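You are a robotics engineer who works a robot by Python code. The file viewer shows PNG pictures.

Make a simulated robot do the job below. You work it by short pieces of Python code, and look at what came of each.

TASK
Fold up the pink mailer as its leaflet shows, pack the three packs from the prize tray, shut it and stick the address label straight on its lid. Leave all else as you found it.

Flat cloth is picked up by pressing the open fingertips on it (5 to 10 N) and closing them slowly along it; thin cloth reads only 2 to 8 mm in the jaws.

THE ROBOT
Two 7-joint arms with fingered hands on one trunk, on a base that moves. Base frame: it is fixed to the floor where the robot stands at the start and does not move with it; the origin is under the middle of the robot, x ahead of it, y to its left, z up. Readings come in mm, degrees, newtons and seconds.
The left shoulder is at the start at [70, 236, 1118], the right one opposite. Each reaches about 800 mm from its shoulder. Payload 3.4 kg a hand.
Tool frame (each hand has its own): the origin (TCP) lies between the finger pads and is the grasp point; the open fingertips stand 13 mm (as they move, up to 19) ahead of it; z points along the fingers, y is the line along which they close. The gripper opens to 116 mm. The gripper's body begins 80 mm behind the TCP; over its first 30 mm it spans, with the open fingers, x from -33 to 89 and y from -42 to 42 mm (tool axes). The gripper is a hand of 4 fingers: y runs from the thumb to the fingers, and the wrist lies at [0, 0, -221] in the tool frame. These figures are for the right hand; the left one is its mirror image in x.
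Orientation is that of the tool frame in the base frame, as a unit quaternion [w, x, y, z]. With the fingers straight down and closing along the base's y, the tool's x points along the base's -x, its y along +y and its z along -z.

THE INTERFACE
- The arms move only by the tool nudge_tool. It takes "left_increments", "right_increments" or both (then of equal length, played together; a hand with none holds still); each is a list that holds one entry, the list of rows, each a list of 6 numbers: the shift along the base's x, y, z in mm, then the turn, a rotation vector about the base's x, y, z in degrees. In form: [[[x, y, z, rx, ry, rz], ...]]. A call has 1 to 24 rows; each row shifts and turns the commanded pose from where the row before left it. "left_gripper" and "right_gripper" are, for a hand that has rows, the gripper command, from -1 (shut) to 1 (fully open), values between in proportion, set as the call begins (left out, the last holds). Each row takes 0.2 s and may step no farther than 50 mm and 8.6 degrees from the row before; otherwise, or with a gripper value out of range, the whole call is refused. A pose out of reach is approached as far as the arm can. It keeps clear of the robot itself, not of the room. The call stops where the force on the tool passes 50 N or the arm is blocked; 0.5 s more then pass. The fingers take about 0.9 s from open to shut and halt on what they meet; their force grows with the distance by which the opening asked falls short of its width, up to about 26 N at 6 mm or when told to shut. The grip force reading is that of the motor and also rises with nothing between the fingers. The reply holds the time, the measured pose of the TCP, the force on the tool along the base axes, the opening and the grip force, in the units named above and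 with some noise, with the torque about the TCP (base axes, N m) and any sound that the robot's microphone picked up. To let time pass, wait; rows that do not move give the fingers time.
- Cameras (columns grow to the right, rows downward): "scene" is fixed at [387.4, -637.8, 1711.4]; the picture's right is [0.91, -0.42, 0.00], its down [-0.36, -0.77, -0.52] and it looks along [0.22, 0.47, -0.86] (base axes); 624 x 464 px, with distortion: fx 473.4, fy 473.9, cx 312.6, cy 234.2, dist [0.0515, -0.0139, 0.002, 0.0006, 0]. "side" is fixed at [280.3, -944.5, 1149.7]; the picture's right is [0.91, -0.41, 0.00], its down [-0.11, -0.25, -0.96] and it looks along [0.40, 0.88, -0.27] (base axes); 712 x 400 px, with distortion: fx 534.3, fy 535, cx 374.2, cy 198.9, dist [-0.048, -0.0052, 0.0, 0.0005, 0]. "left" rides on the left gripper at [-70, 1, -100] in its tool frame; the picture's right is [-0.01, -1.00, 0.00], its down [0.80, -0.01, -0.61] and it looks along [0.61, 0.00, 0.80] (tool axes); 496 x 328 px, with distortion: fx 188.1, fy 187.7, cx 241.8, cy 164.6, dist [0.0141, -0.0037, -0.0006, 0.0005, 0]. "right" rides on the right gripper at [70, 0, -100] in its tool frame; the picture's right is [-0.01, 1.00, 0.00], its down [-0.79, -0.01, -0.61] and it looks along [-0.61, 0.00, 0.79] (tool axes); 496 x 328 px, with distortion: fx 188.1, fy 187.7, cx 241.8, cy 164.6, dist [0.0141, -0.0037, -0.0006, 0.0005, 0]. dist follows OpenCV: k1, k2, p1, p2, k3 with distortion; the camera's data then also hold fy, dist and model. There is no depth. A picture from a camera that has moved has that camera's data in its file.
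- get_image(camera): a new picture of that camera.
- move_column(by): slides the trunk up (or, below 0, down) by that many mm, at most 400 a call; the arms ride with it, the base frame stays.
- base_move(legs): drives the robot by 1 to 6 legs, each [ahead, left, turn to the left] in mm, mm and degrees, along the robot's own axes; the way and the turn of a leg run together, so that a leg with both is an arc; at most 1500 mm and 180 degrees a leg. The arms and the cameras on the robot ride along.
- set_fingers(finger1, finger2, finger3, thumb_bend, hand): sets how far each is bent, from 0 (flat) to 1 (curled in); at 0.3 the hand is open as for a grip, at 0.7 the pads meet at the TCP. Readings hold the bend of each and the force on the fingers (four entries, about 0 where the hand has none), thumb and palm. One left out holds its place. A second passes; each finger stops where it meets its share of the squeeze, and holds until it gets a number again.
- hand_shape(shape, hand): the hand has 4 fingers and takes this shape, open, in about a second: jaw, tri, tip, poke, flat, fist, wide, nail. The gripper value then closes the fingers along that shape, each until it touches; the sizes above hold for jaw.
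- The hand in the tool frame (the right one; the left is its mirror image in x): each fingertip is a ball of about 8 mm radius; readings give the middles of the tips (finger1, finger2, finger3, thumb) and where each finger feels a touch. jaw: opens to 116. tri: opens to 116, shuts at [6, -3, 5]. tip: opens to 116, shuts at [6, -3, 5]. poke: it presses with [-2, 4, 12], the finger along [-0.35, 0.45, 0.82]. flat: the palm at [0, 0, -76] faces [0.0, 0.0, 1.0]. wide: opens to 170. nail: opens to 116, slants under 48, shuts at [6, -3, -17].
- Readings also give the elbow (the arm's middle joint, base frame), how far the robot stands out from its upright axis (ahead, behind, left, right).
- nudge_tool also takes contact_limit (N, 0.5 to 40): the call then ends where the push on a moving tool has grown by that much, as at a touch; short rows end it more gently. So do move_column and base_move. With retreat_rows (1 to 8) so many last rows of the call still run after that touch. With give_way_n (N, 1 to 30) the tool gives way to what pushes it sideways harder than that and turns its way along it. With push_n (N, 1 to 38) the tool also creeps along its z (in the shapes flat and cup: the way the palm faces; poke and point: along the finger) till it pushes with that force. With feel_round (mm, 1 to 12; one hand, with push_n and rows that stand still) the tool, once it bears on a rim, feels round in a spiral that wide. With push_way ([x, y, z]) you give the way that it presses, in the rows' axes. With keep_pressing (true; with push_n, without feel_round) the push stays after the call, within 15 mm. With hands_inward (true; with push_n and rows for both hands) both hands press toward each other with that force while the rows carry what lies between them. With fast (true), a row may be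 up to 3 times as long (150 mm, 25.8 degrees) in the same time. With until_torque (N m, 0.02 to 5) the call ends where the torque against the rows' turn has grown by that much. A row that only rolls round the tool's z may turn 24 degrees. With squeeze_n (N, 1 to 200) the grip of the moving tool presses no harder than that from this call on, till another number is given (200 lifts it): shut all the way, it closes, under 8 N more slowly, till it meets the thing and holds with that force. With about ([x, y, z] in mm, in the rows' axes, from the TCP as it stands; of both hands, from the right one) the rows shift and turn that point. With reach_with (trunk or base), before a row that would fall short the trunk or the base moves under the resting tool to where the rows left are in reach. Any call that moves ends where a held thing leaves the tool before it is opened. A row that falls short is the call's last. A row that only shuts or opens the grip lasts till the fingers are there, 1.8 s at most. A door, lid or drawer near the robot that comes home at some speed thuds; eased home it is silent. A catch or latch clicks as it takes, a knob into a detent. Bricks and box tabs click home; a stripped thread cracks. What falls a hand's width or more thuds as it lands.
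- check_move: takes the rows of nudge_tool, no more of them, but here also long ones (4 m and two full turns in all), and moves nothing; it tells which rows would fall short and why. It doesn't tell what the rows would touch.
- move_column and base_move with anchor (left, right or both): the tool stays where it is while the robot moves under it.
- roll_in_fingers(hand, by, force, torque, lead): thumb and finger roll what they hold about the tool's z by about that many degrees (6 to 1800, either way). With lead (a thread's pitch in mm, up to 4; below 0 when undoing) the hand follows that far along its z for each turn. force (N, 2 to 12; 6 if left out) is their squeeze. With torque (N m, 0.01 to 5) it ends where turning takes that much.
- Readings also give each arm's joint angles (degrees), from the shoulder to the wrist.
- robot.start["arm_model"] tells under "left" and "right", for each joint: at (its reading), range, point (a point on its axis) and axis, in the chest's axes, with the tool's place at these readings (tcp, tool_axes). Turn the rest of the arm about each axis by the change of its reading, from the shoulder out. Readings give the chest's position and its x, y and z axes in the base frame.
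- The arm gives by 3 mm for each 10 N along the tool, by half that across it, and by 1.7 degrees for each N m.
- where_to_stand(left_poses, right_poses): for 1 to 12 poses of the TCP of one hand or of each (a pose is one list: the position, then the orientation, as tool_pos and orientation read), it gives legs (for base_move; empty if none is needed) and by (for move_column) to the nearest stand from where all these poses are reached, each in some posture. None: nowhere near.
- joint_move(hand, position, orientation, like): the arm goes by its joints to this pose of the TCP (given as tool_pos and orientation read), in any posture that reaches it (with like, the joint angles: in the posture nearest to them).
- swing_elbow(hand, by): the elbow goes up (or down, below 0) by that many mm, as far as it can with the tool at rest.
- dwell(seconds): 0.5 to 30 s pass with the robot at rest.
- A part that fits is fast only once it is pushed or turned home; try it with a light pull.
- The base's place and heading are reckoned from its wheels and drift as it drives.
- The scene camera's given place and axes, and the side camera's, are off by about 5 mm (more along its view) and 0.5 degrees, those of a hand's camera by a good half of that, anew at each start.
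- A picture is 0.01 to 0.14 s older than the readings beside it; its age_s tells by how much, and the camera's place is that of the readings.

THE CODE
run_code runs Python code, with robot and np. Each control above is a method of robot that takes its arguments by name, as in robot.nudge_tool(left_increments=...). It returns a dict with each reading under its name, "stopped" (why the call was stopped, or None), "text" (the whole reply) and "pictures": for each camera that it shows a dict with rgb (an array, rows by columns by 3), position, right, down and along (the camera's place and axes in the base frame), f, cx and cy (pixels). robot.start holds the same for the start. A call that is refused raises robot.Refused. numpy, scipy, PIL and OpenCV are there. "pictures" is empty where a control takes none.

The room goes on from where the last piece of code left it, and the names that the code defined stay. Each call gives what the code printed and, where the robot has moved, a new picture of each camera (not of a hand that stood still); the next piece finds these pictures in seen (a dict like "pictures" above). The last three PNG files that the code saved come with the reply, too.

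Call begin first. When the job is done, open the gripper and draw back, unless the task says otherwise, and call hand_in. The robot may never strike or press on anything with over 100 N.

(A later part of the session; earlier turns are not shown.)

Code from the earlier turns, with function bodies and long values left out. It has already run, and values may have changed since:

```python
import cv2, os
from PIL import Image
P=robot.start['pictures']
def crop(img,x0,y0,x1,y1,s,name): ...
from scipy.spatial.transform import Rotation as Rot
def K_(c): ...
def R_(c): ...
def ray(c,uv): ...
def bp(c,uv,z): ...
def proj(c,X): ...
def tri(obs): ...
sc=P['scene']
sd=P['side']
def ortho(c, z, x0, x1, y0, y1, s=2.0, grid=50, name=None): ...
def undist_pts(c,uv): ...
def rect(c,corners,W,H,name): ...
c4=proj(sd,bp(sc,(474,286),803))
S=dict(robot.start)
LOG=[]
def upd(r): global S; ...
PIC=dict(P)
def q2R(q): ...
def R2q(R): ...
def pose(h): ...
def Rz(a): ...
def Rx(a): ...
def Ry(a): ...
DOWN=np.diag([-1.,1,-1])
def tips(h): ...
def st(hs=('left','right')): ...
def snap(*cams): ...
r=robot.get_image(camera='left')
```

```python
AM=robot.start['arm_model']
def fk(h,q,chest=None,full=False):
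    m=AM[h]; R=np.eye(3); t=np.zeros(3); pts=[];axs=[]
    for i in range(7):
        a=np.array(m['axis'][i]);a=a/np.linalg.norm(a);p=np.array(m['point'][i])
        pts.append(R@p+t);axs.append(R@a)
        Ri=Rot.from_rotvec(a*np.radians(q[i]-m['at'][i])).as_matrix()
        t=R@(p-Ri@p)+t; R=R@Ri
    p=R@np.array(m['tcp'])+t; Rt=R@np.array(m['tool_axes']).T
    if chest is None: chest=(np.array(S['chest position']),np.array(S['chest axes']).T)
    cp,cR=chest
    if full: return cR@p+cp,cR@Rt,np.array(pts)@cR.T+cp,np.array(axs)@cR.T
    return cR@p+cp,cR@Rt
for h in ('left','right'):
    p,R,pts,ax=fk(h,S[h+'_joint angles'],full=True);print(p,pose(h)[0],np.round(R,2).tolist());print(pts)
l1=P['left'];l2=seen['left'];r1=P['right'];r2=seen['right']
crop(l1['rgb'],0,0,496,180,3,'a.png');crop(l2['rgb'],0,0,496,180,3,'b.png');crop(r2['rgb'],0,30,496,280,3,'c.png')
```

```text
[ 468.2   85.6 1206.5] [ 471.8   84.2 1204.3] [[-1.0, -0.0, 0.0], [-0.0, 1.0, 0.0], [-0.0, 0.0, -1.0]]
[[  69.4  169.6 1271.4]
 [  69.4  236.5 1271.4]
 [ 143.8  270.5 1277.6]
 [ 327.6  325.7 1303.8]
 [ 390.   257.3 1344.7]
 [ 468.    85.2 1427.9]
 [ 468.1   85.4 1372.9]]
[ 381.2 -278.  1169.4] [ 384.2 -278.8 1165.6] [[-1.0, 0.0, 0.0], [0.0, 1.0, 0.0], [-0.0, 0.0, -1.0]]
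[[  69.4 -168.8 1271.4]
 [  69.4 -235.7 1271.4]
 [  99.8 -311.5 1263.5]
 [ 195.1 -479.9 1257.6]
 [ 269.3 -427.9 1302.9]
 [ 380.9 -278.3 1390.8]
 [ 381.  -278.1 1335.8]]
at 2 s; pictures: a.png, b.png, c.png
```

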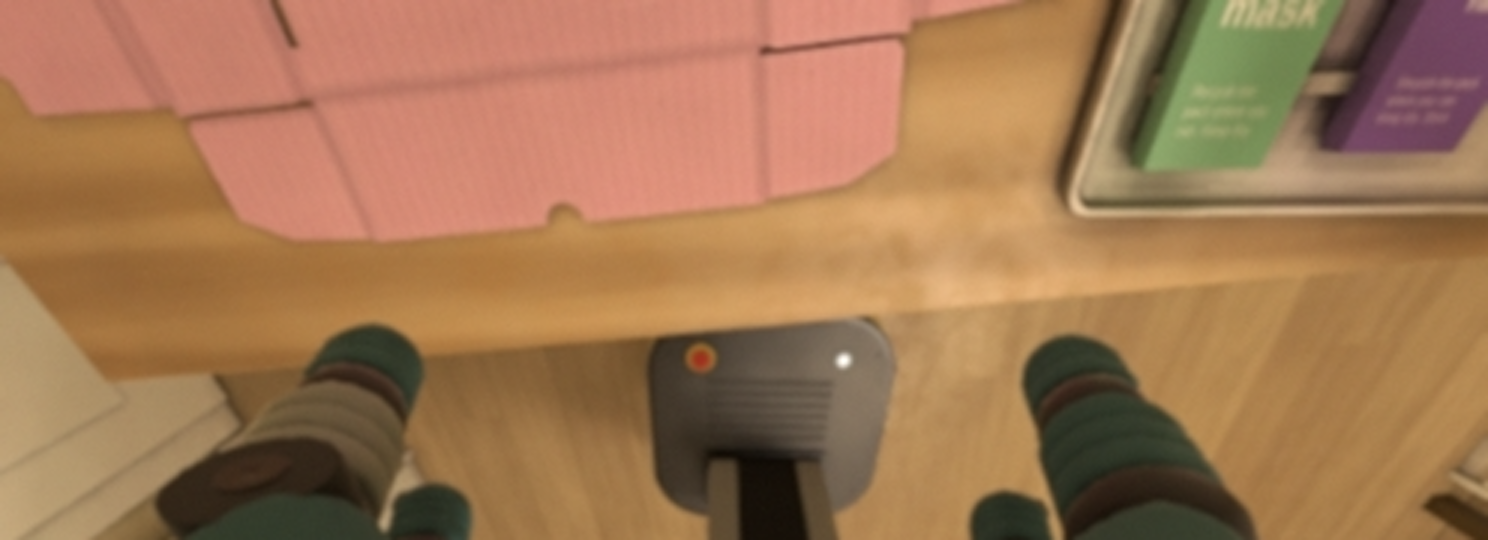

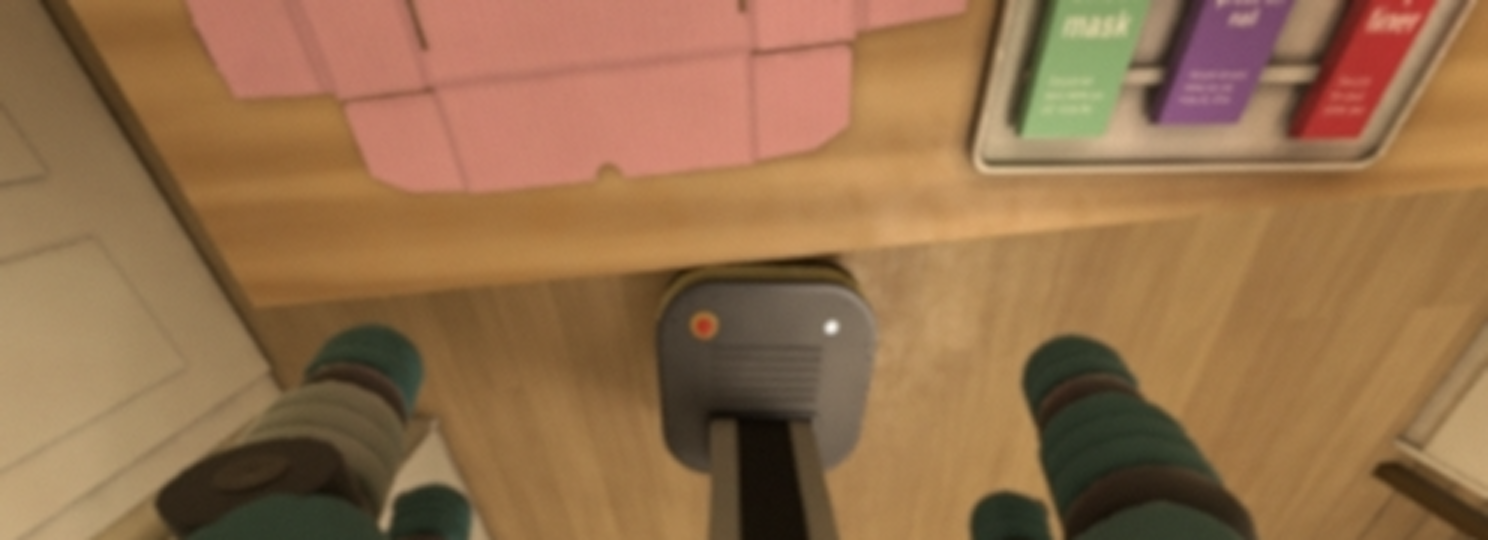

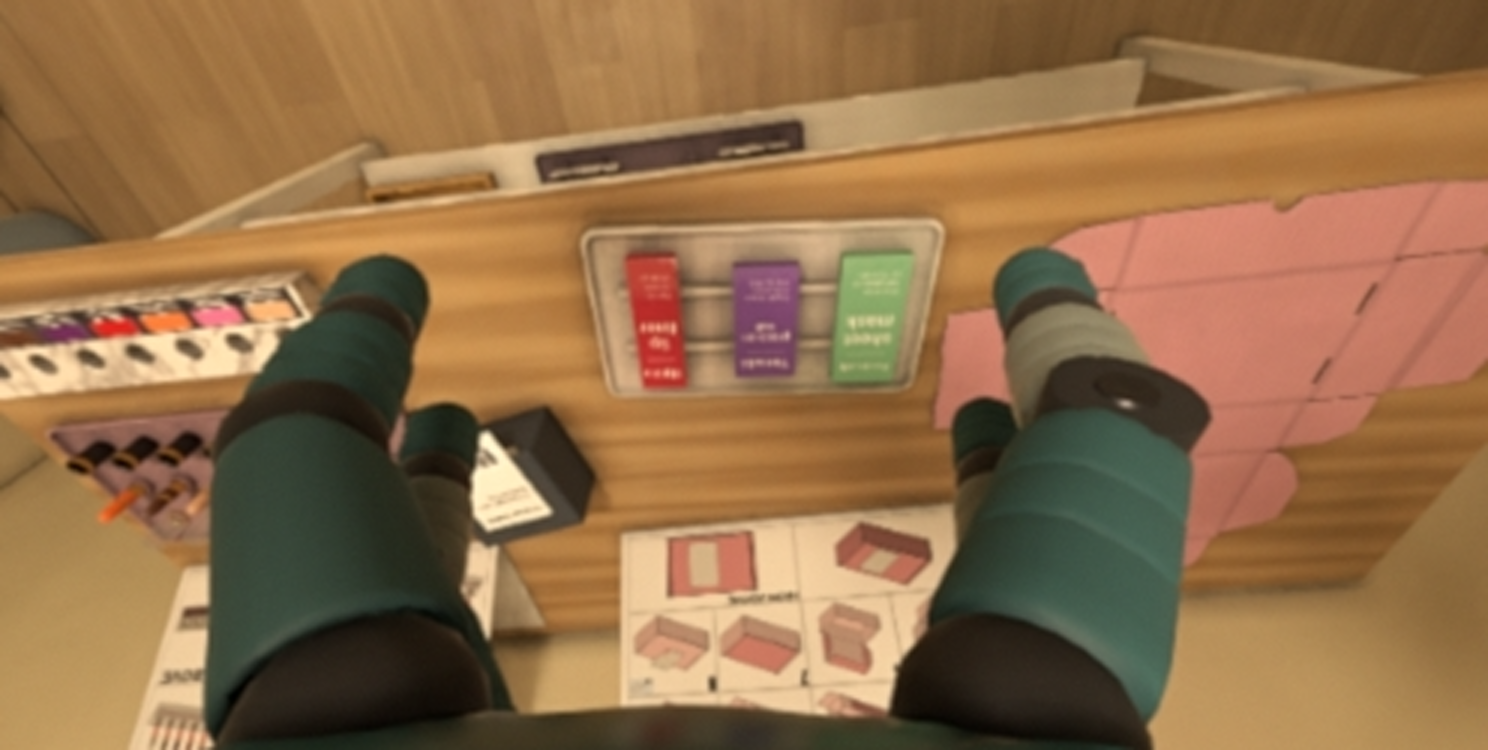

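```python
def c3(u,v,y0=0): return ((u+.5)/3-.5,(v+.5)/3-.5+y0)
for a,b,c in [((312,103),(430,90),(1396,258)),((762,51),(752,53),(1112,291)),((564,203),(608,164),(1285,210)),((296,45),(425,48),(1375,283))]:
    print(tri([(l1,c3(*a)),(l2,c3(*b)),(r2,c3(*c,30))]),tri([(l1,c3(*a)),(l2,c3(*b))]))
print('table corner',tri([(l1,c3(107,380)),(l2,c3(253,307))]))
print('leg foot',bp(r2,c3(1130,38,30),0),bp(r2,c3(370,143,30),0))
for z in (100,150,200): print(z,bp(r2,c3(1140,60,30),z),bp(r2,c3(365,163,30),z))
print('base front',bp(l2,c3(770,265),100),bp(l2,c3(770,280),250))
```

```text
(array([520.6, 303.4, 791.5]), [0.5, 0.1, 0.5]) (array([520.7, 303.8, 790.3]), [0.2, 0.2])
(array([545.3,  67.1, 797.2]), [0.4, 0.7, 1.1]) (array([544.7,  68. , 811.3]), [0.1, 0.1])
(array([475.8, 177.3, 797. ]), [0.5, 0.3, 0.7]) (array([475.8, 177.4, 795.6]), [0.2, 0.2])
(array([544.2, 299.7, 792.6]), [0.6, 0.9, 1.1]) (array([544.7, 296. , 799.3]), [0.1, 0.1])
table corner (array([358.8, 513.8, 791.9]), [1.3, 1.3])
leg foot [419.6 475.6   0. ] [  589.6 -1020.      0. ]
100 [444.2 447.5 100. ] [ 604.  -985.4  100. ]
150 [438.8 416.4 150. ] [ 591.7 -955.1  150. ]
200 [433.3 385.2 200. ] [ 579.3 -924.9  200. ]
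base front [210.   -7.2 100. ] [225.1   2.8 250. ]
at 2 s; pictures: none, as the robot has not moved
```

```python
print(bp(l2,(170,200),0),bp(l2,(140,168),0),bp(l2,(90,125),0),bp(l2,(0,0),0))
r=upd(robot.base_move(legs=[[0,165,0],[105,0,0],[0,0,5.5]]))
print(r['text'])
```

```text
[-927.4  804.3    0. ] [-509.8  975.9    0. ] [ -99.7 1215.9    0. ] [ 604. 1343.    0.]
t: 5.3
left_tool_pos: [562.0, 290.4, 1206.9]
left_orientation: [0.0, -0.048, 0.999, 0.002]
left_ft_force: [-0.2, -0.1, 0.8]
left_torque: [0.0, 0.01, 0.02]
left_gripper_width: 115.9
left_grasp_force: 0.1
left_shape: jaw
left_bend: [0.3, 0.3, 0.3, 0.3]
left_finger forces: [0.0, 0.1, 0.0, 0.0, 0.1, 0.1]
left_fingertips: [[-18.9, 66.1, 5.0], [19.0, 66.2, 5.9], [19.2, -66.8, 4.6], [-19.0, -66.4, 5.3]]
left_joint angles: [95.0, 24.4, -68.2, 88.3, -85.9, 113.9, -24.4]
left_elbow: [397.2, 519.1, 1302.7]
right_tool_pos: [508.9, -79.6, 1167.4]
right_orientation: [0.0, -0.046, 0.999, 0.001]
right_ft_force: [-0.9, -0.1, -0.4]
right_torque: [0.01, -0.01, 0.01]
right_gripper_width: 115.9
right_grasp_force: 0.1
right_shape: jaw
right_bend: [0.3, 0.3, 0.3, 0.3]
right_finger forces: [0.1, 0.0, 0.1, 0.1, 0.1, 0.0]
right_fingertips: [[18.2, 66.2, 4.9], [-19.5, 66.0, 5.0], [-18.8, -65.3, 5.3], [19.2, -66.2, 4.5]]
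right_joint angles: [75.5, 67.5, -50.3, 120.9, 99.1, -115.3, -36.5]
right_elbow: [343.9, -296.3, 1256.3]
trunk travel left (down, up): [-777.0, 163.0]
robot x, y, heading: [100.7, 161.9, 5.2]
stands out: [566.0, 263.0, 395.0, 556.0]
chest position: [102.5, 160.8, 1270.6]
chest axes: [[0.9955, 0.0946, -0.0015], [-0.0946, 0.9955, 0.0019], [0.0017, -0.0017, 1.0]]
at 5 s; pictures: scene, right, left, side
```

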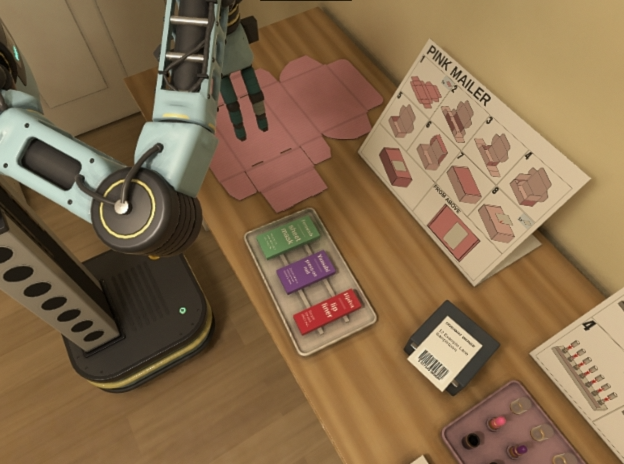

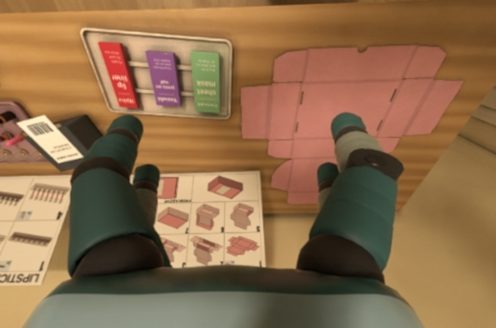

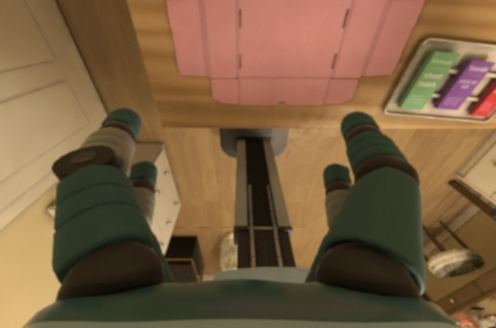

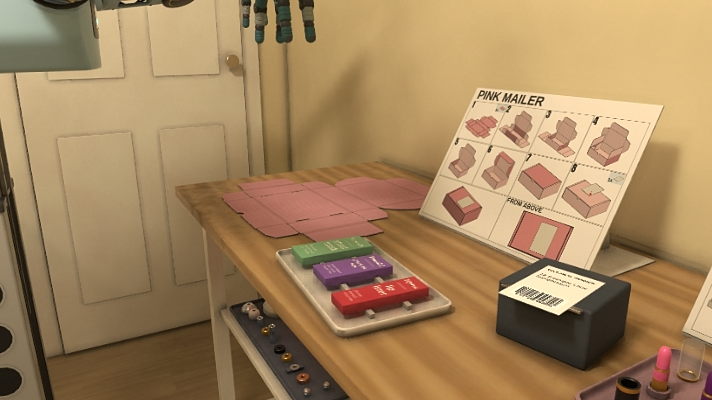

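```python
TH=5.5; O=np.array([395.,160,793]); RT=Rz(TH)
def toT(p): return (np.array(p,float)-O)@RT
def frT(p): return np.array(p,float)@RT.T+O
def poseT(h):
    p,R=pose(h); return toT(p),RT.T@R
def tipsT(h): return toT(tips(h))
def FT(h): return np.array(S[h+'_ft_force'])@RT
CAL={}
def camT(c,name=None):
    d=dict(c)
    if name in CAL: d.update(CAL[name]); 
    d['position']=toT(d['position'])
    for k in ('right','down','along'): d[k]=np.array(d[k])@RT
    return d
def cam(n,new=True):
    if new: snap(n)
    return camT(PIC[n],n)
def st(hs=('left','right')):
    if isinstance(hs,str): hs=(hs,)
    for h in hs:
        p,R=poseT(h)
        print(h,'p',p,'z',np.round(R[:,2],2).tolist(),'y',np.round(R[:,1],2).tolist(),'F',FT(h),'w',S[h+'_gripper_width'],'ff',S[h+'_finger forces'],'\n   q',S[h+'_joint angles'],'elb',toT(S[h+'_elbow']))
def mkrows(p0,R0,wps):
    rows=[]
    for p,R in wps:
        dp=RT@(np.array(p)-p0); rv=RT@Rot.from_matrix(R@R0.T).as_rotvec(degrees=True)
        rows.append([float(x) for x in np.r_[dp,rv]]); p0=np.array(p,float);R0=R
    return rows
def interp(p0,R0,p1,R1,n):
    rv=Rot.from_matrix(R1@R0.T).as_rotvec()
    return [(p0+(np.array(p1,float)-p0)*k/n,Rot.from_rotvec(rv*k/n).as_matrix()@R0) for k in range(1,n+1)]
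def nsteps(p0,R0,p1,R1,step,ang):
    return max(1,int(np.ceil(max(np.linalg.norm(np.array(p1)-p0)/step,np.degrees(Rot.from_matrix(R1@R0.T).magnitude())/ang))))
def play(wp,lg=None,rg=None,**kw):
    # wp: dict hand -> list of (p,R) in table frame
    n=len(next(iter(wp.values()))); r=None
    prev={h:poseT(h) for h in wp}
    for i in range(0,n,24):
        a=dict(kw)
        for h in wp:
            a[h+'_increments']=[mkrows(*prev[h],wp[h][i:i+24])]
            prev[h]=wp[h][min(i+23,n-1)]
        if lg is not None and 'left' in wp: a['left_gripper']=lg
        if rg is not None and 'right' in wp: a['right_gripper']=rg
        r=upd(robot.nudge_tool(**a))
        if r['stopped']: break
    return r
def go(L=None,R=None,step=30,ang=7,**kw):
    tg={h:t for h,t in (('left',L),('right',R)) if t is not None}
    for h in tg:
        p,Rm=tg[h]; p0,R0=poseT(h)
        tg[h]=(p0 if p is None else np.array(p,float),R0 if Rm is None else Rm)
    n=max(nsteps(*poseT(h),*tg[h],step,ang) for h in tg)
    return play({h:interp(*poseT(h),*tg[h],n) for h in tg},**kw)
def chk(h,wps):
    return robot.check_move(**{h+'_increments':[mkrows(*poseT(h),wps)]})['text']
st()
Rv=Ry(-37)@DOWN
print(np.round(Rv,2))
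print(chk('left',[((200,60,200),Rv)]))
```

```text
left p [178.7 113.8 413.9] z [0.0, 0.0, -1.0] y [-0.0, 1.0, 0.0] F [-0.2 -0.1  0.8] w 115.9 ff [0.0, 0.1, 0.0, 0.0, 0.1, 0.1] 
   q [95.0, 24.4, -68.2, 88.3, -85.9, 113.9, -24.4] elb [ 36.6 357.2 509.7]
right p [  90.4 -249.4  374.4] z [0.0, 0.0, -1.0] y [0.0, 1.0, 0.0] F [-0.9 -0.  -0.4] w 115.9 ff [0.1, 0.0, 0.1, 0.1, 0.1, 0.0] 
   q [75.5, 67.5, -50.3, 120.9, 99.1, -115.3, -36.5] elb [ -94.6 -449.3  463.3]
[[-0.8  0.   0.6]
 [ 0.   1.   0. ]
 [-0.6  0.  -0.8]]
every row is in reach
left fingertips at the last pose, as now bent (base frame): [[600.0, 308.0, 999.0], [570.0, 305.0, 976.0], [582.0, 174.0, 977.0], [613.0, 177.0, 999.0]]
at 5 s; pictures: scene, side
```

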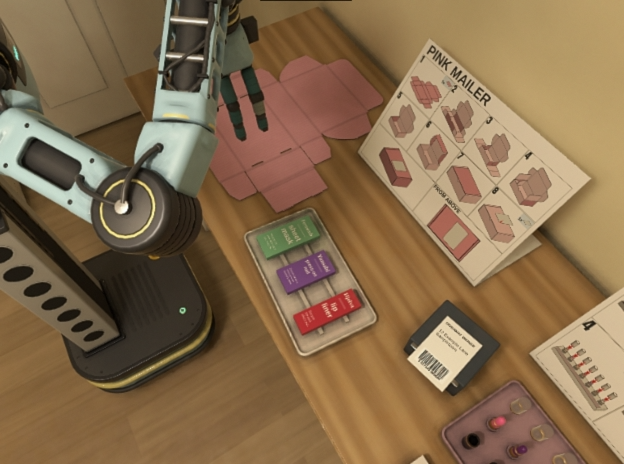

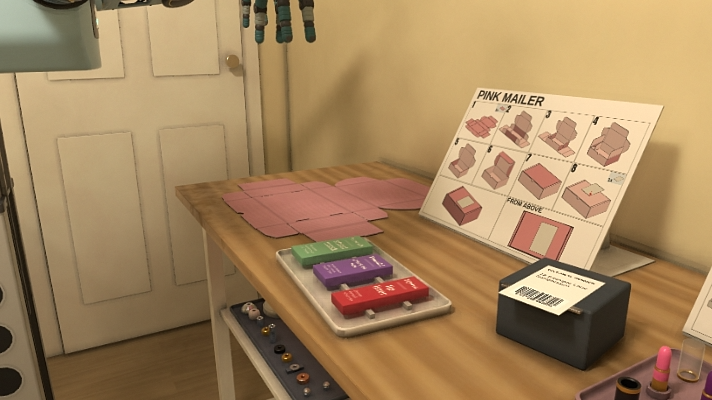

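```python
go(L=((230,30,170),Rv)); st('left')
cA=cam('left')
ortho(cA,2,0,560,-280,320,2,name='a.png');
```

```text
left p [228.4  33.3 166.2] z [0.6, -0.0, -0.8] y [0.0, 1.0, 0.0] F [ 0.4 -0.1 -0.7] w 115.9 ff [0.0, 0.0, 0.0, 0.1, 0.0, 0.0] 
   q [78.5, 18.5, -101.8, 101.0, -142.0, 76.7, 3.8] elb [ 38.2 327.1 416.9]
at 9 s; pictures: scene, left, side, a.png
```

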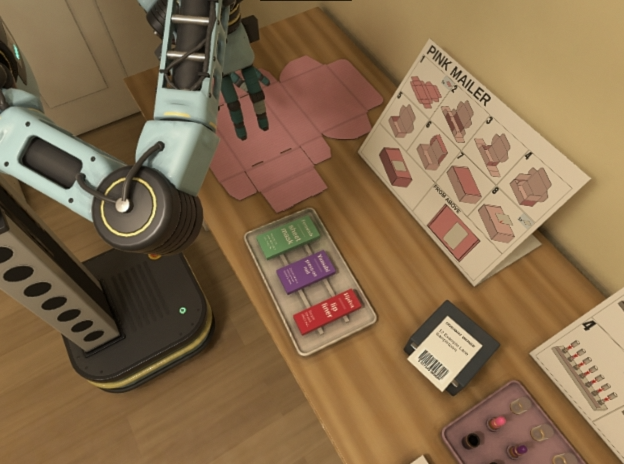

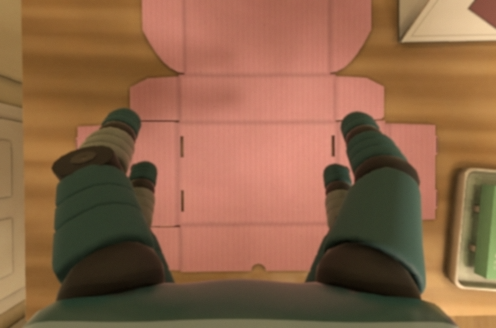

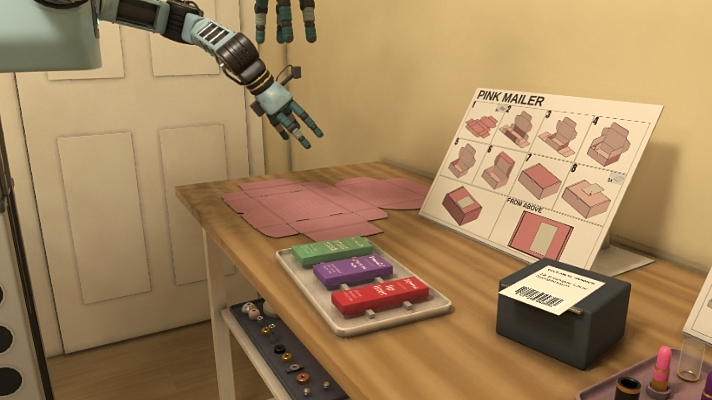

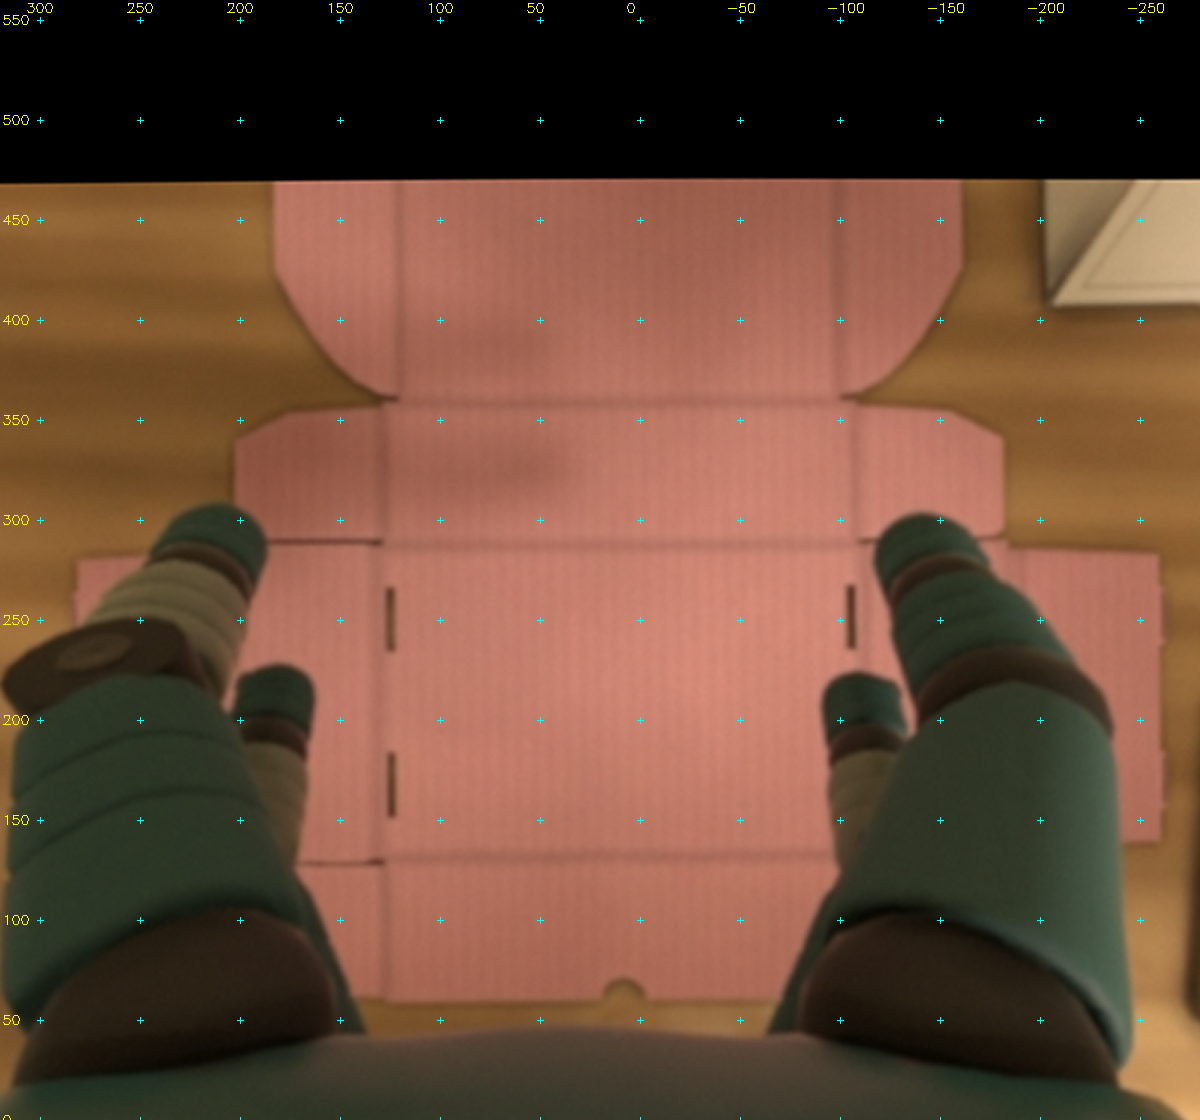

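```python
go(L=((230,30,170),Rv)); st('left')
ims=[]
def sidecrop(h,w=60):
    c=cam('side'); p,R=poseT(h); uv=proj(c,p-R[:,2]*50).astype(int)
    x0=max(0,uv[0]-w);y0=max(0,uv[1]-w)
    return cv2.resize(np.ascontiguousarray(c['rgb'][y0:y0+2*w,x0:x0+2*w]),(400,400),interpolation=cv2.INTER_CUBIC)
SH={}
for sh in ['flat','wide','tri','tip','poke','fist','nail']:
    r=upd(robot.hand_shape(shape=sh,hand='left'))
    print(sh,S['left_fingertips'],S['left_bend'],S['left_gripper_width'])
    ims.append(np.hstack([cam('left')['rgb']]))
    SH[sh]=ims[-1]
for g in (-0.2,-0.4,-0.7,-1):
    upd(robot.nudge_tool(left_increments=[[[0]*6]*3],left_gripper=g))
    print('nail',g,S['left_fingertips'],S['left_bend'],S['left_gripper_width'],S['left_finger forces'])
    if g in(-0.4,-1): ims.append(cam('left')['rgb'])
Image.fromarray(np.vstack([np.hstack(ims[i:i+3]) for i in (0,3,6)])).save('a.png')
```

```text
left p [230.2  30.6 170.9] z [0.6, 0.0, -0.8] y [-0.0, 1.0, -0.0] F [ 0.3 -0.  -0.4] w 115.9 ff [0.0, 0.0, 0.0, 0.0, 0.0, 0.0] 
   q [78.9, 17.7, -101.2, 100.1, -141.1, 77.3, 3.6] elb [ 39.5 323.9 422.8]
flat [[-19.8, 30.4, 15.0], [18.4, 13.4, 14.4], [18.8, -12.6, 13.9], [-19.6, 19.1, 3.4]] [0.51, 0.62, 0.62, 0.0] 0.0
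wide [[-19.5, 91.4, -9.6], [18.2, 90.2, -9.2], [18.9, -90.9, -9.3], [-18.6, -88.2, -8.5]] [0.01, 0.02, 0.03, 0.0] 169.8
tri [[-18.9, 67.9, 4.0], [19.7, 68.0, 4.3], [19.7, -66.3, 3.4], [-19.3, -66.3, 4.5]] [0.28, 0.28, 0.29, 0.29] 115.8
tip [[-19.2, 65.8, 5.0], [19.5, 65.8, 4.8], [19.9, -65.9, 5.0], [-18.1, -65.8, 5.1]] [0.3, 0.3, 0.3, 0.29] 115.8
poke [[-19.2, 11.7, -19.4], [18.8, 12.5, -19.8], [17.8, -11.8, -19.1], [-1.5, 2.2, 6.3]] [0.73, 0.73, 0.73, 0.23] 0.2
fist [[-19.5, -13.9, 1.2], [18.3, 1.4, 9.0], [18.9, -7.2, 11.2], [-8.1, -1.4, 6.4]] [0.79, 0.71, 0.68, 0.7] 0.2
nail [[-18.9, 52.2, 8.2], [18.9, 52.0, 9.6], [18.5, -49.5, 9.2], [-16.9, -61.4, 6.0]] [0.39, 0.38, 0.4, 0.31] 113.5
nail -0.2 [[-18.9, 27.9, -14.0], [18.9, 27.3, -12.2], [19.5, -27.5, -13.4], [-18.9, -28.1, -13.5]] [0.59, 0.58, 0.58, 0.48] 47.1 [0.0, 0.0, 0.0, 0.0, 0.0, 0.0]
nail -0.4 [[-19.5, 24.5, -16.8], [19.4, 25.1, -16.0], [19.1, -25.1, -17.0], [-19.0, -25.1, -17.1]] [0.62, 0.62, 0.62, 0.48] 33.7 [0.0, 0.1, 0.0, 0.0, 0.0, 0.0]
nail -0.7 [[-18.7, 16.3, -18.6], [19.1, 15.4, -18.4], [19.0, -15.6, -18.2], [-19.0, -17.1, -17.9]] [0.7, 0.7, 0.7, 0.48] 17.0 [0.0, 0.1, 0.1, 0.0, 0.0, 0.0]
nail -1 [[-19.6, 5.1, -19.4], [17.9, 4.6, -18.7], [18.1, -5.4, -19.4], [-19.1, -3.8, -19.2]] [0.77, 0.77, 0.77, 0.56] 0.0 [0.0, 0.1, 0.0, 0.0, 0.0, 0.1]
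at 23 s; pictures: scene, left, side, a.png
```

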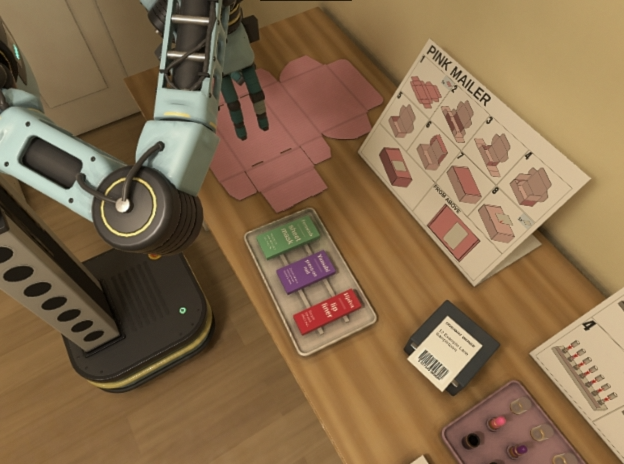

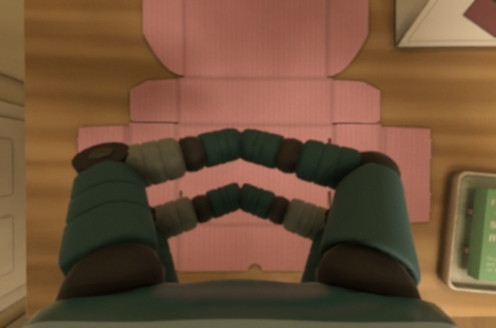

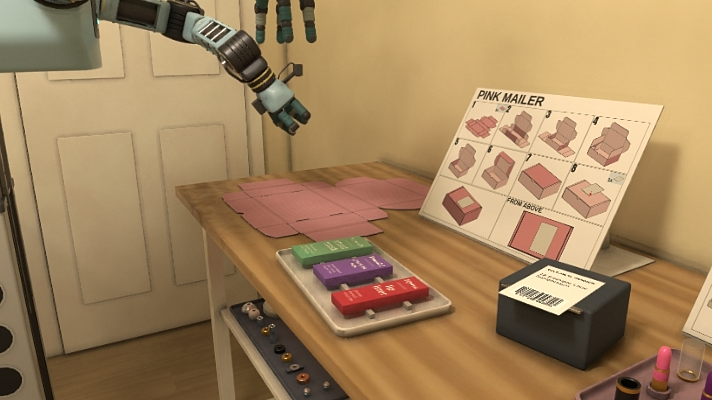

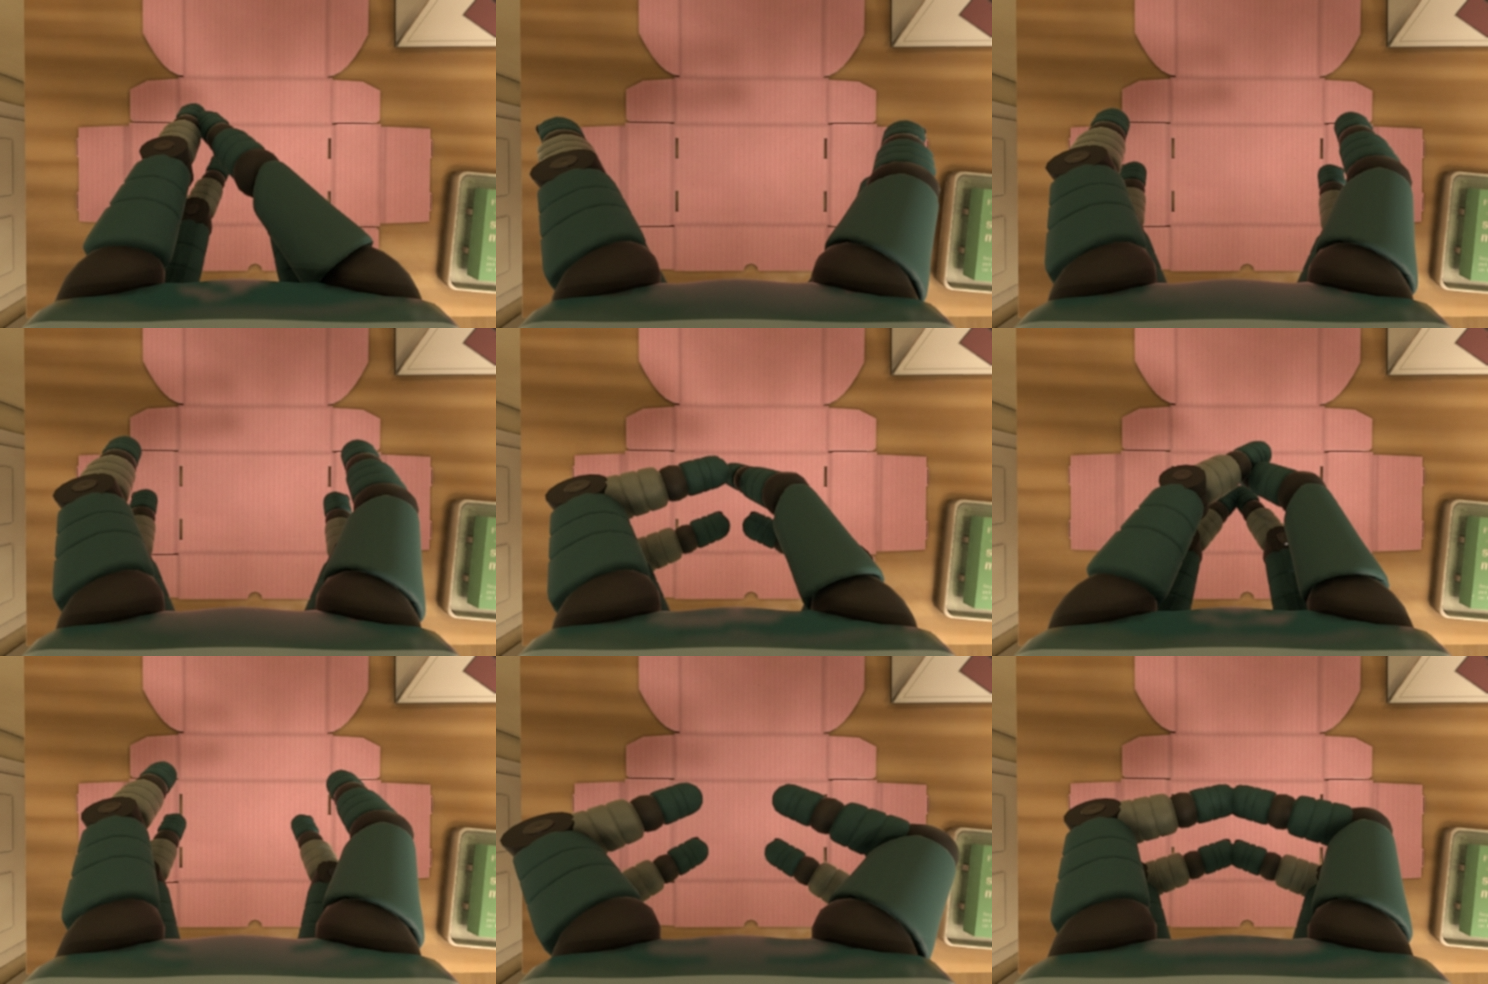

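```python
upd(robot.hand_shape(shape='jaw',hand='left'))
for g in (0.5,0,-0.5,-0.8,-1,1):
    upd(robot.nudge_tool(left_increments=[[[0]*6]],left_gripper=g))
    print('jaw',g,S['left_fingertips'],S['left_bend'],S['left_gripper_width'],S['left_finger forces'])
ims=[]
for b in (0,0.15,0.3,0.45,0.6,0.7,0.8,0.9,1.0):
    upd(robot.set_fingers(finger1=b,finger2=0,finger3=b,thumb_bend=0,hand='left'))
    print(b,S['left_fingertips'],S['left_bend'],S['left_finger forces'])
    ims.append(cam('left')['rgb'])
Image.fromarray(np.vstack([np.hstack(ims[i:i+3]) for i in (0,3,6)])).save('a.png')
upd(robot.hand_shape(shape='jaw',hand='left'))
print(LOG[-2])
```

```text
jaw 0.5 [[-19.4, 36.8, 6.8], [18.1, 37.1, 5.5], [19.8, -36.8, 6.2], [-19.0, -42.5, 5.5]] [0.5, 0.5, 0.5, 0.44] 66.8 [0.1, 0.0, 0.0, 0.0, 0.1, 0.0]
jaw 0 [[-18.9, 36.3, 4.7], [19.3, 36.5, 5.3], [18.9, -36.3, 5.0], [-19.1, -36.6, 4.5]] [0.51, 0.51, 0.51, 0.5] 56.8 [0.1, 0.0, 0.0, 0.0, 0.1, 0.0]
jaw -0.5 [[-18.9, 21.6, 4.9], [18.0, 20.9, 3.7], [18.9, -21.0, 5.6], [-18.9, -22.2, 3.7]] [0.61, 0.61, 0.61, 0.6] 27.8 [0.0, 0.1, 0.1, 0.1, 0.0, 0.0]
jaw -0.8 [[-18.7, 12.7, 3.6], [18.5, 13.1, 3.4], [18.6, -13.0, 4.3], [-19.3, -13.9, 5.8]] [0.67, 0.66, 0.67, 0.66] 11.5 [0.0, 0.0, 0.0, 0.1, 0.1, 0.0]
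jaw -1 [[-19.1, 5.4, 5.4], [19.3, 5.0, 4.0], [18.4, -5.1, 3.9], [-19.3, -3.8, 4.5]] [0.71, 0.71, 0.72, 0.7] 0.0 [0.0, 0.0, 0.0, 0.0, 0.1, 0.0]
jaw 1 [[-19.6, 65.7, 5.2], [19.9, 64.9, 4.5], [19.5, -64.1, 4.4], [-18.1, -65.7, 5.6]] [0.3, 0.31, 0.3, 0.31] 114.9 [0.1, 0.1, 0.0, 0.1, 0.0, 0.0]
0 [[-19.1, 92.5, -11.9], [19.2, 93.4, -11.7], [18.3, -92.4, -12.1], [-18.2, -92.6, -10.0]] [0.0, 0.0, 0.0, 0.0] [0.0, 0.1, 0.0, 0.0, 0.0, 0.0]
0.15 [[-18.7, 82.1, -3.2], [19.2, 93.4, -11.7], [18.5, -82.7, -3.1], [-18.2, -92.6, -10.0]] [0.13, 0.0, 0.13, 0.0] [0.0, 0.1, 0.0, 0.0, 0.0, 0.0]
0.3 [[-19.4, 65.6, 5.1], [19.2, 93.4, -11.7], [19.1, -65.6, 5.1], [-18.2, -92.6, -10.0]] [0.3, 0.0, 0.3, 0.0] [0.0, 0.0, 0.1, 0.0, 0.1, 0.1]
0.45 [[-19.1, 53.3, 5.5], [19.2, 93.4, -11.7], [18.9, -51.1, 6.3], [-18.2, -92.6, -10.0]] [0.39, 0.0, 0.4, 0.0] [0.0, 0.0, 0.0, 0.1, 0.1, 0.0]
0.6 [[-19.1, 24.7, 4.9], [19.2, 93.4, -11.7], [18.2, -23.7, 5.0], [-18.2, -92.6, -10.0]] [0.59, 0.0, 0.6, 0.0] [0.1, 0.0, 0.0, 0.0, 0.0, 0.0]
0.7 [[-18.2, 9.4, 5.8], [19.2, 93.4, -11.7], [19.0, -8.5, 5.5], [-18.2, -92.6, -10.0]] [0.69, 0.0, 0.69, 0.0] [0.1, 0.0, 0.0, 0.0, 0.0, 0.1]
0.8 [[-19.1, -6.4, -6.7], [19.2, 93.4, -11.7], [19.2, 6.3, -5.8], [-18.2, -92.6, -10.0]] [0.79, 0.0, 0.79, 0.0] [0.0, 0.0, 0.0, 0.1, 0.0, 0.0]
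0.9 [[-18.9, -17.1, -21.5], [19.2, 93.4, -11.7], [19.2, 16.8, -22.3], [-18.2, -92.6, -10.0]] [0.89, 0.0, 0.89, 0.0] [0.0, 0.1, 0.0, 0.0, 0.0, 0.0]
1.0 [[-19.1, -21.6, -39.6], [19.2, 93.4, -11.7], [19.1, 21.4, -40.3], [-18.2, -92.6, -10.0]] [0.99, 0.0, 0.99, 0.0] [0.0, 0.0, 0.1, 0.0, 0.0, 0.1]
taken
at 42 s; pictures: scene, left, side, a.png
```

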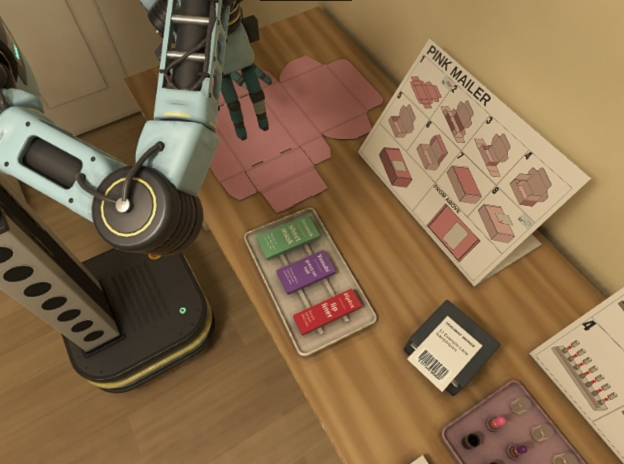

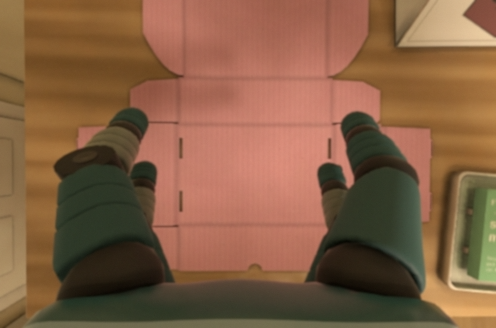

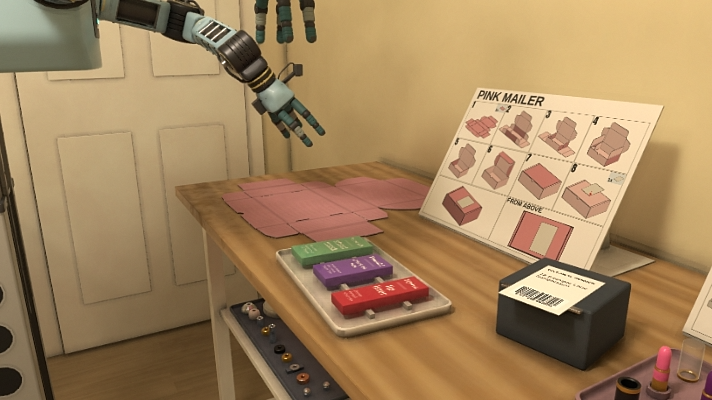

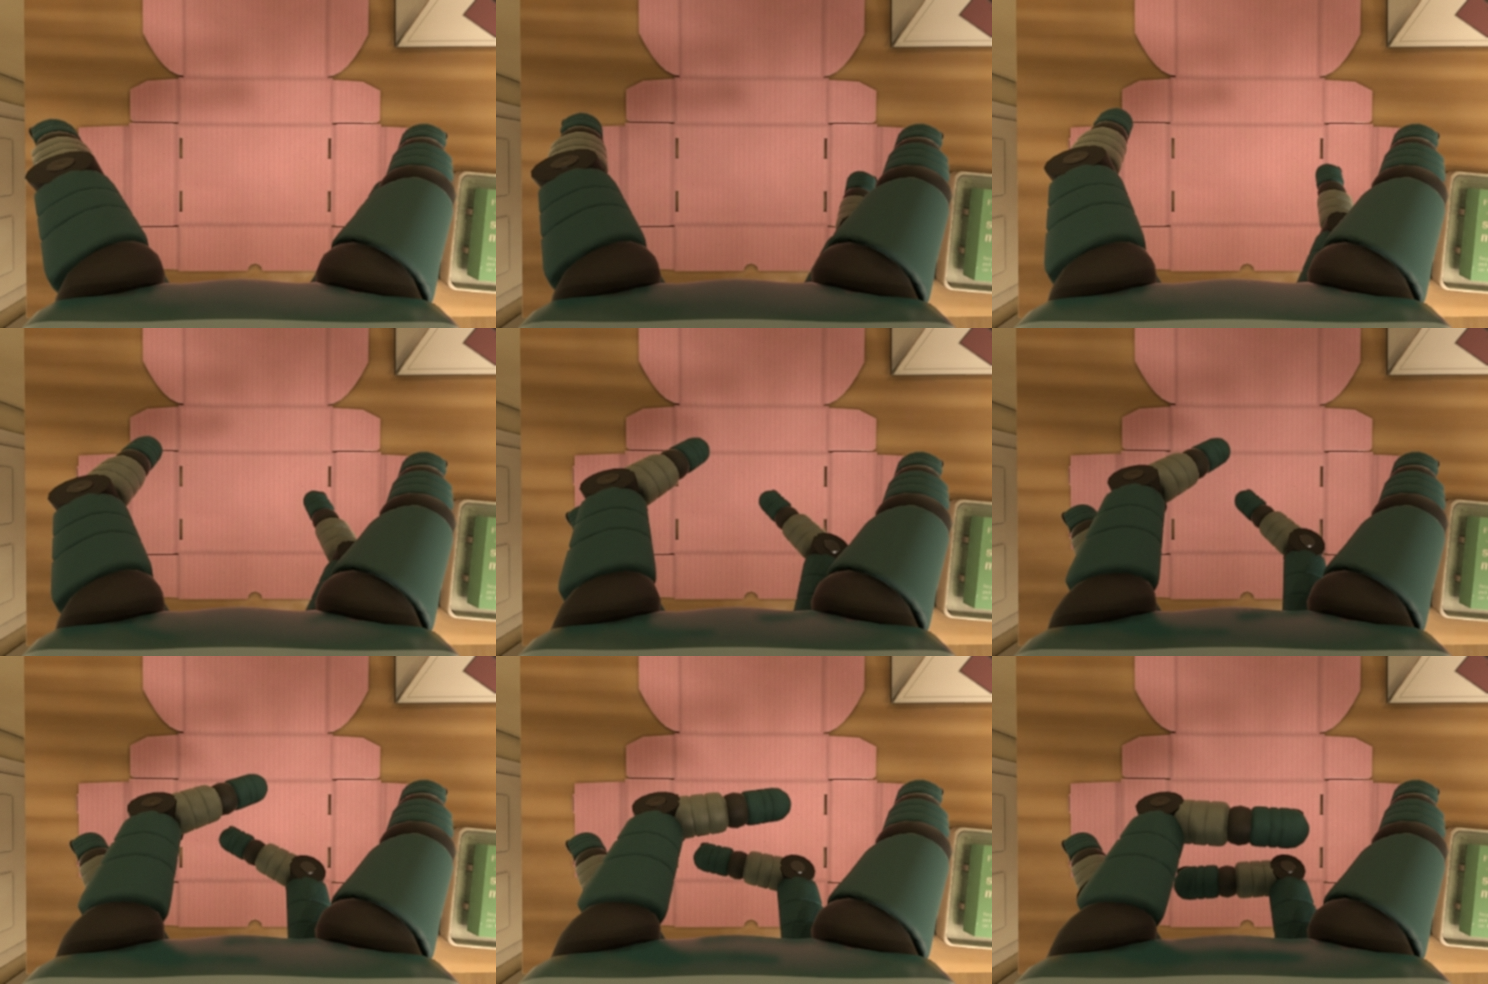

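```python
DL=DOWN.copy(); DR=np.diag([1.,-1,-1])
def jm(h,p,R,like=None):
    a=dict(hand=h,position=[float(x) for x in frT(p)],orientation=R2q(RT@R))
    if like is not None: a['like']=[float(x) for x in like]
    return upd(robot.joint_move(**a))
go(L=((200,120,220),Rv))
r=jm('right',(150,-200,300),Ry(-37)@DR,like=[80,20,-90,100,-120,80,0])
st()
```

```text
left p [200.9 117.9 219.4] z [0.6, 0.0, -0.8] y [-0.0, 1.0, -0.0] F [ 0.6 -0.2  0.2] w 115.6 ff [0.0, 0.0, 0.0, 0.0, 0.0, 0.1] 
   q [85.6, 38.2, -100.9, 121.9, -138.2, 79.2, 2.1] elb [ 11.  412.7 453.8]
right p [ 149.8 -200.4  300.2] z [0.6, 0.0, -0.8] y [0.0, -1.0, 0.0] F [-0.  -0.3  0.3] w 116.0 ff [0.0, 0.0, 0.1, 0.1, 0.0, 0.0] 
   q [43.6, 71.6, -42.1, 143.8, -129.0, 85.9, -27.0] elb [-132.  -458.7  414. ]
at 49 s; pictures: scene, right, left, side
```

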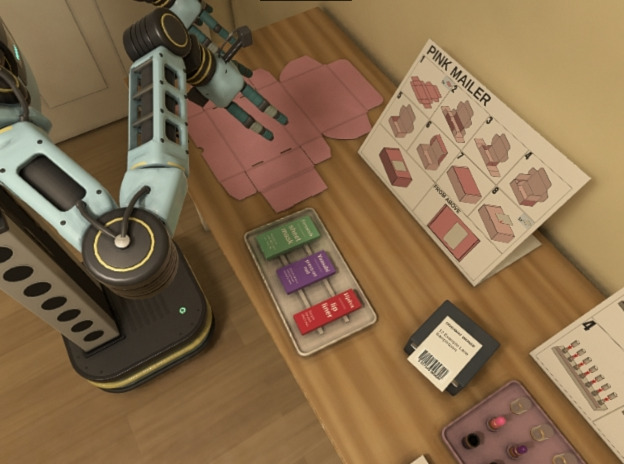

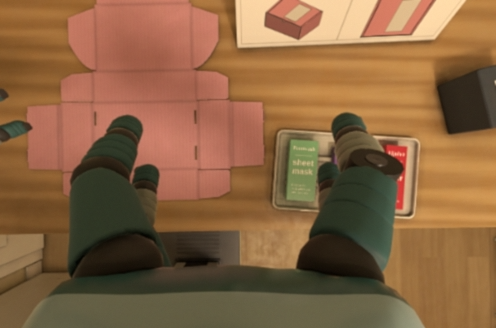

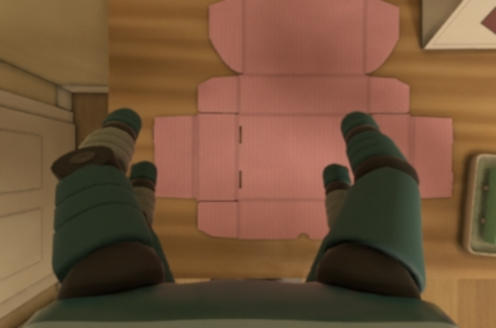

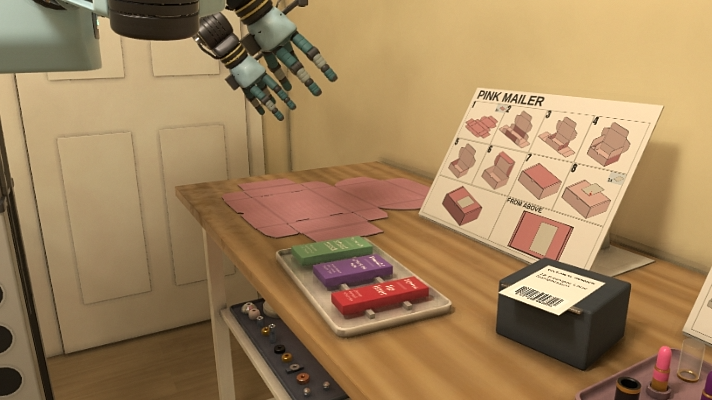

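```python
def avg(n,k=4):
    ims=[cam(n) for _ in range(k)]; c=dict(ims[-1]); c['rgb']=np.mean([i['rgb'] for i in ims],0).astype(np.uint8); return c
def zoom(c,X,w=40,s=6,g=0.7):
    uv=proj(c,X).astype(int); im=cv2.getRectSubPix(np.ascontiguousarray(c['rgb']),(2*w,2*w),(float(uv[0]),float(uv[1])))
    im=(255*(im/255.)**g).astype(np.uint8)
    return cv2.resize(im,None,fx=s,fy=s,interpolation=cv2.INTER_CUBIC)
go(L=((300,40,150),Rv))
ims=[]
upd(robot.set_fingers(finger1=0,finger2=0,finger3=0,thumb_bend=0,hand='left'))
c=avg('left'); t=tipsT('left'); ims+= [zoom(c,t[0]),zoom(c,t[3])]
upd(robot.hand_shape(shape='nail',hand='left'))
upd(robot.nudge_tool(left_increments=[[[0]*6]*3],left_gripper=-0.5))
c=avg('left'); t=tipsT('left'); ims+= [zoom(c,t[0]),zoom(c,t[1])]
c=avg('right'); ims+=[zoom(c,t.mean(0))]
c=avg('side'); ims+=[zoom(c,t.mean(0))]
Image.fromarray(np.vstack([np.hstack(ims[:3]),np.hstack(ims[3:])])).save('a.png')
```

```text
at 55 s; pictures: scene, left, side, a.png
```

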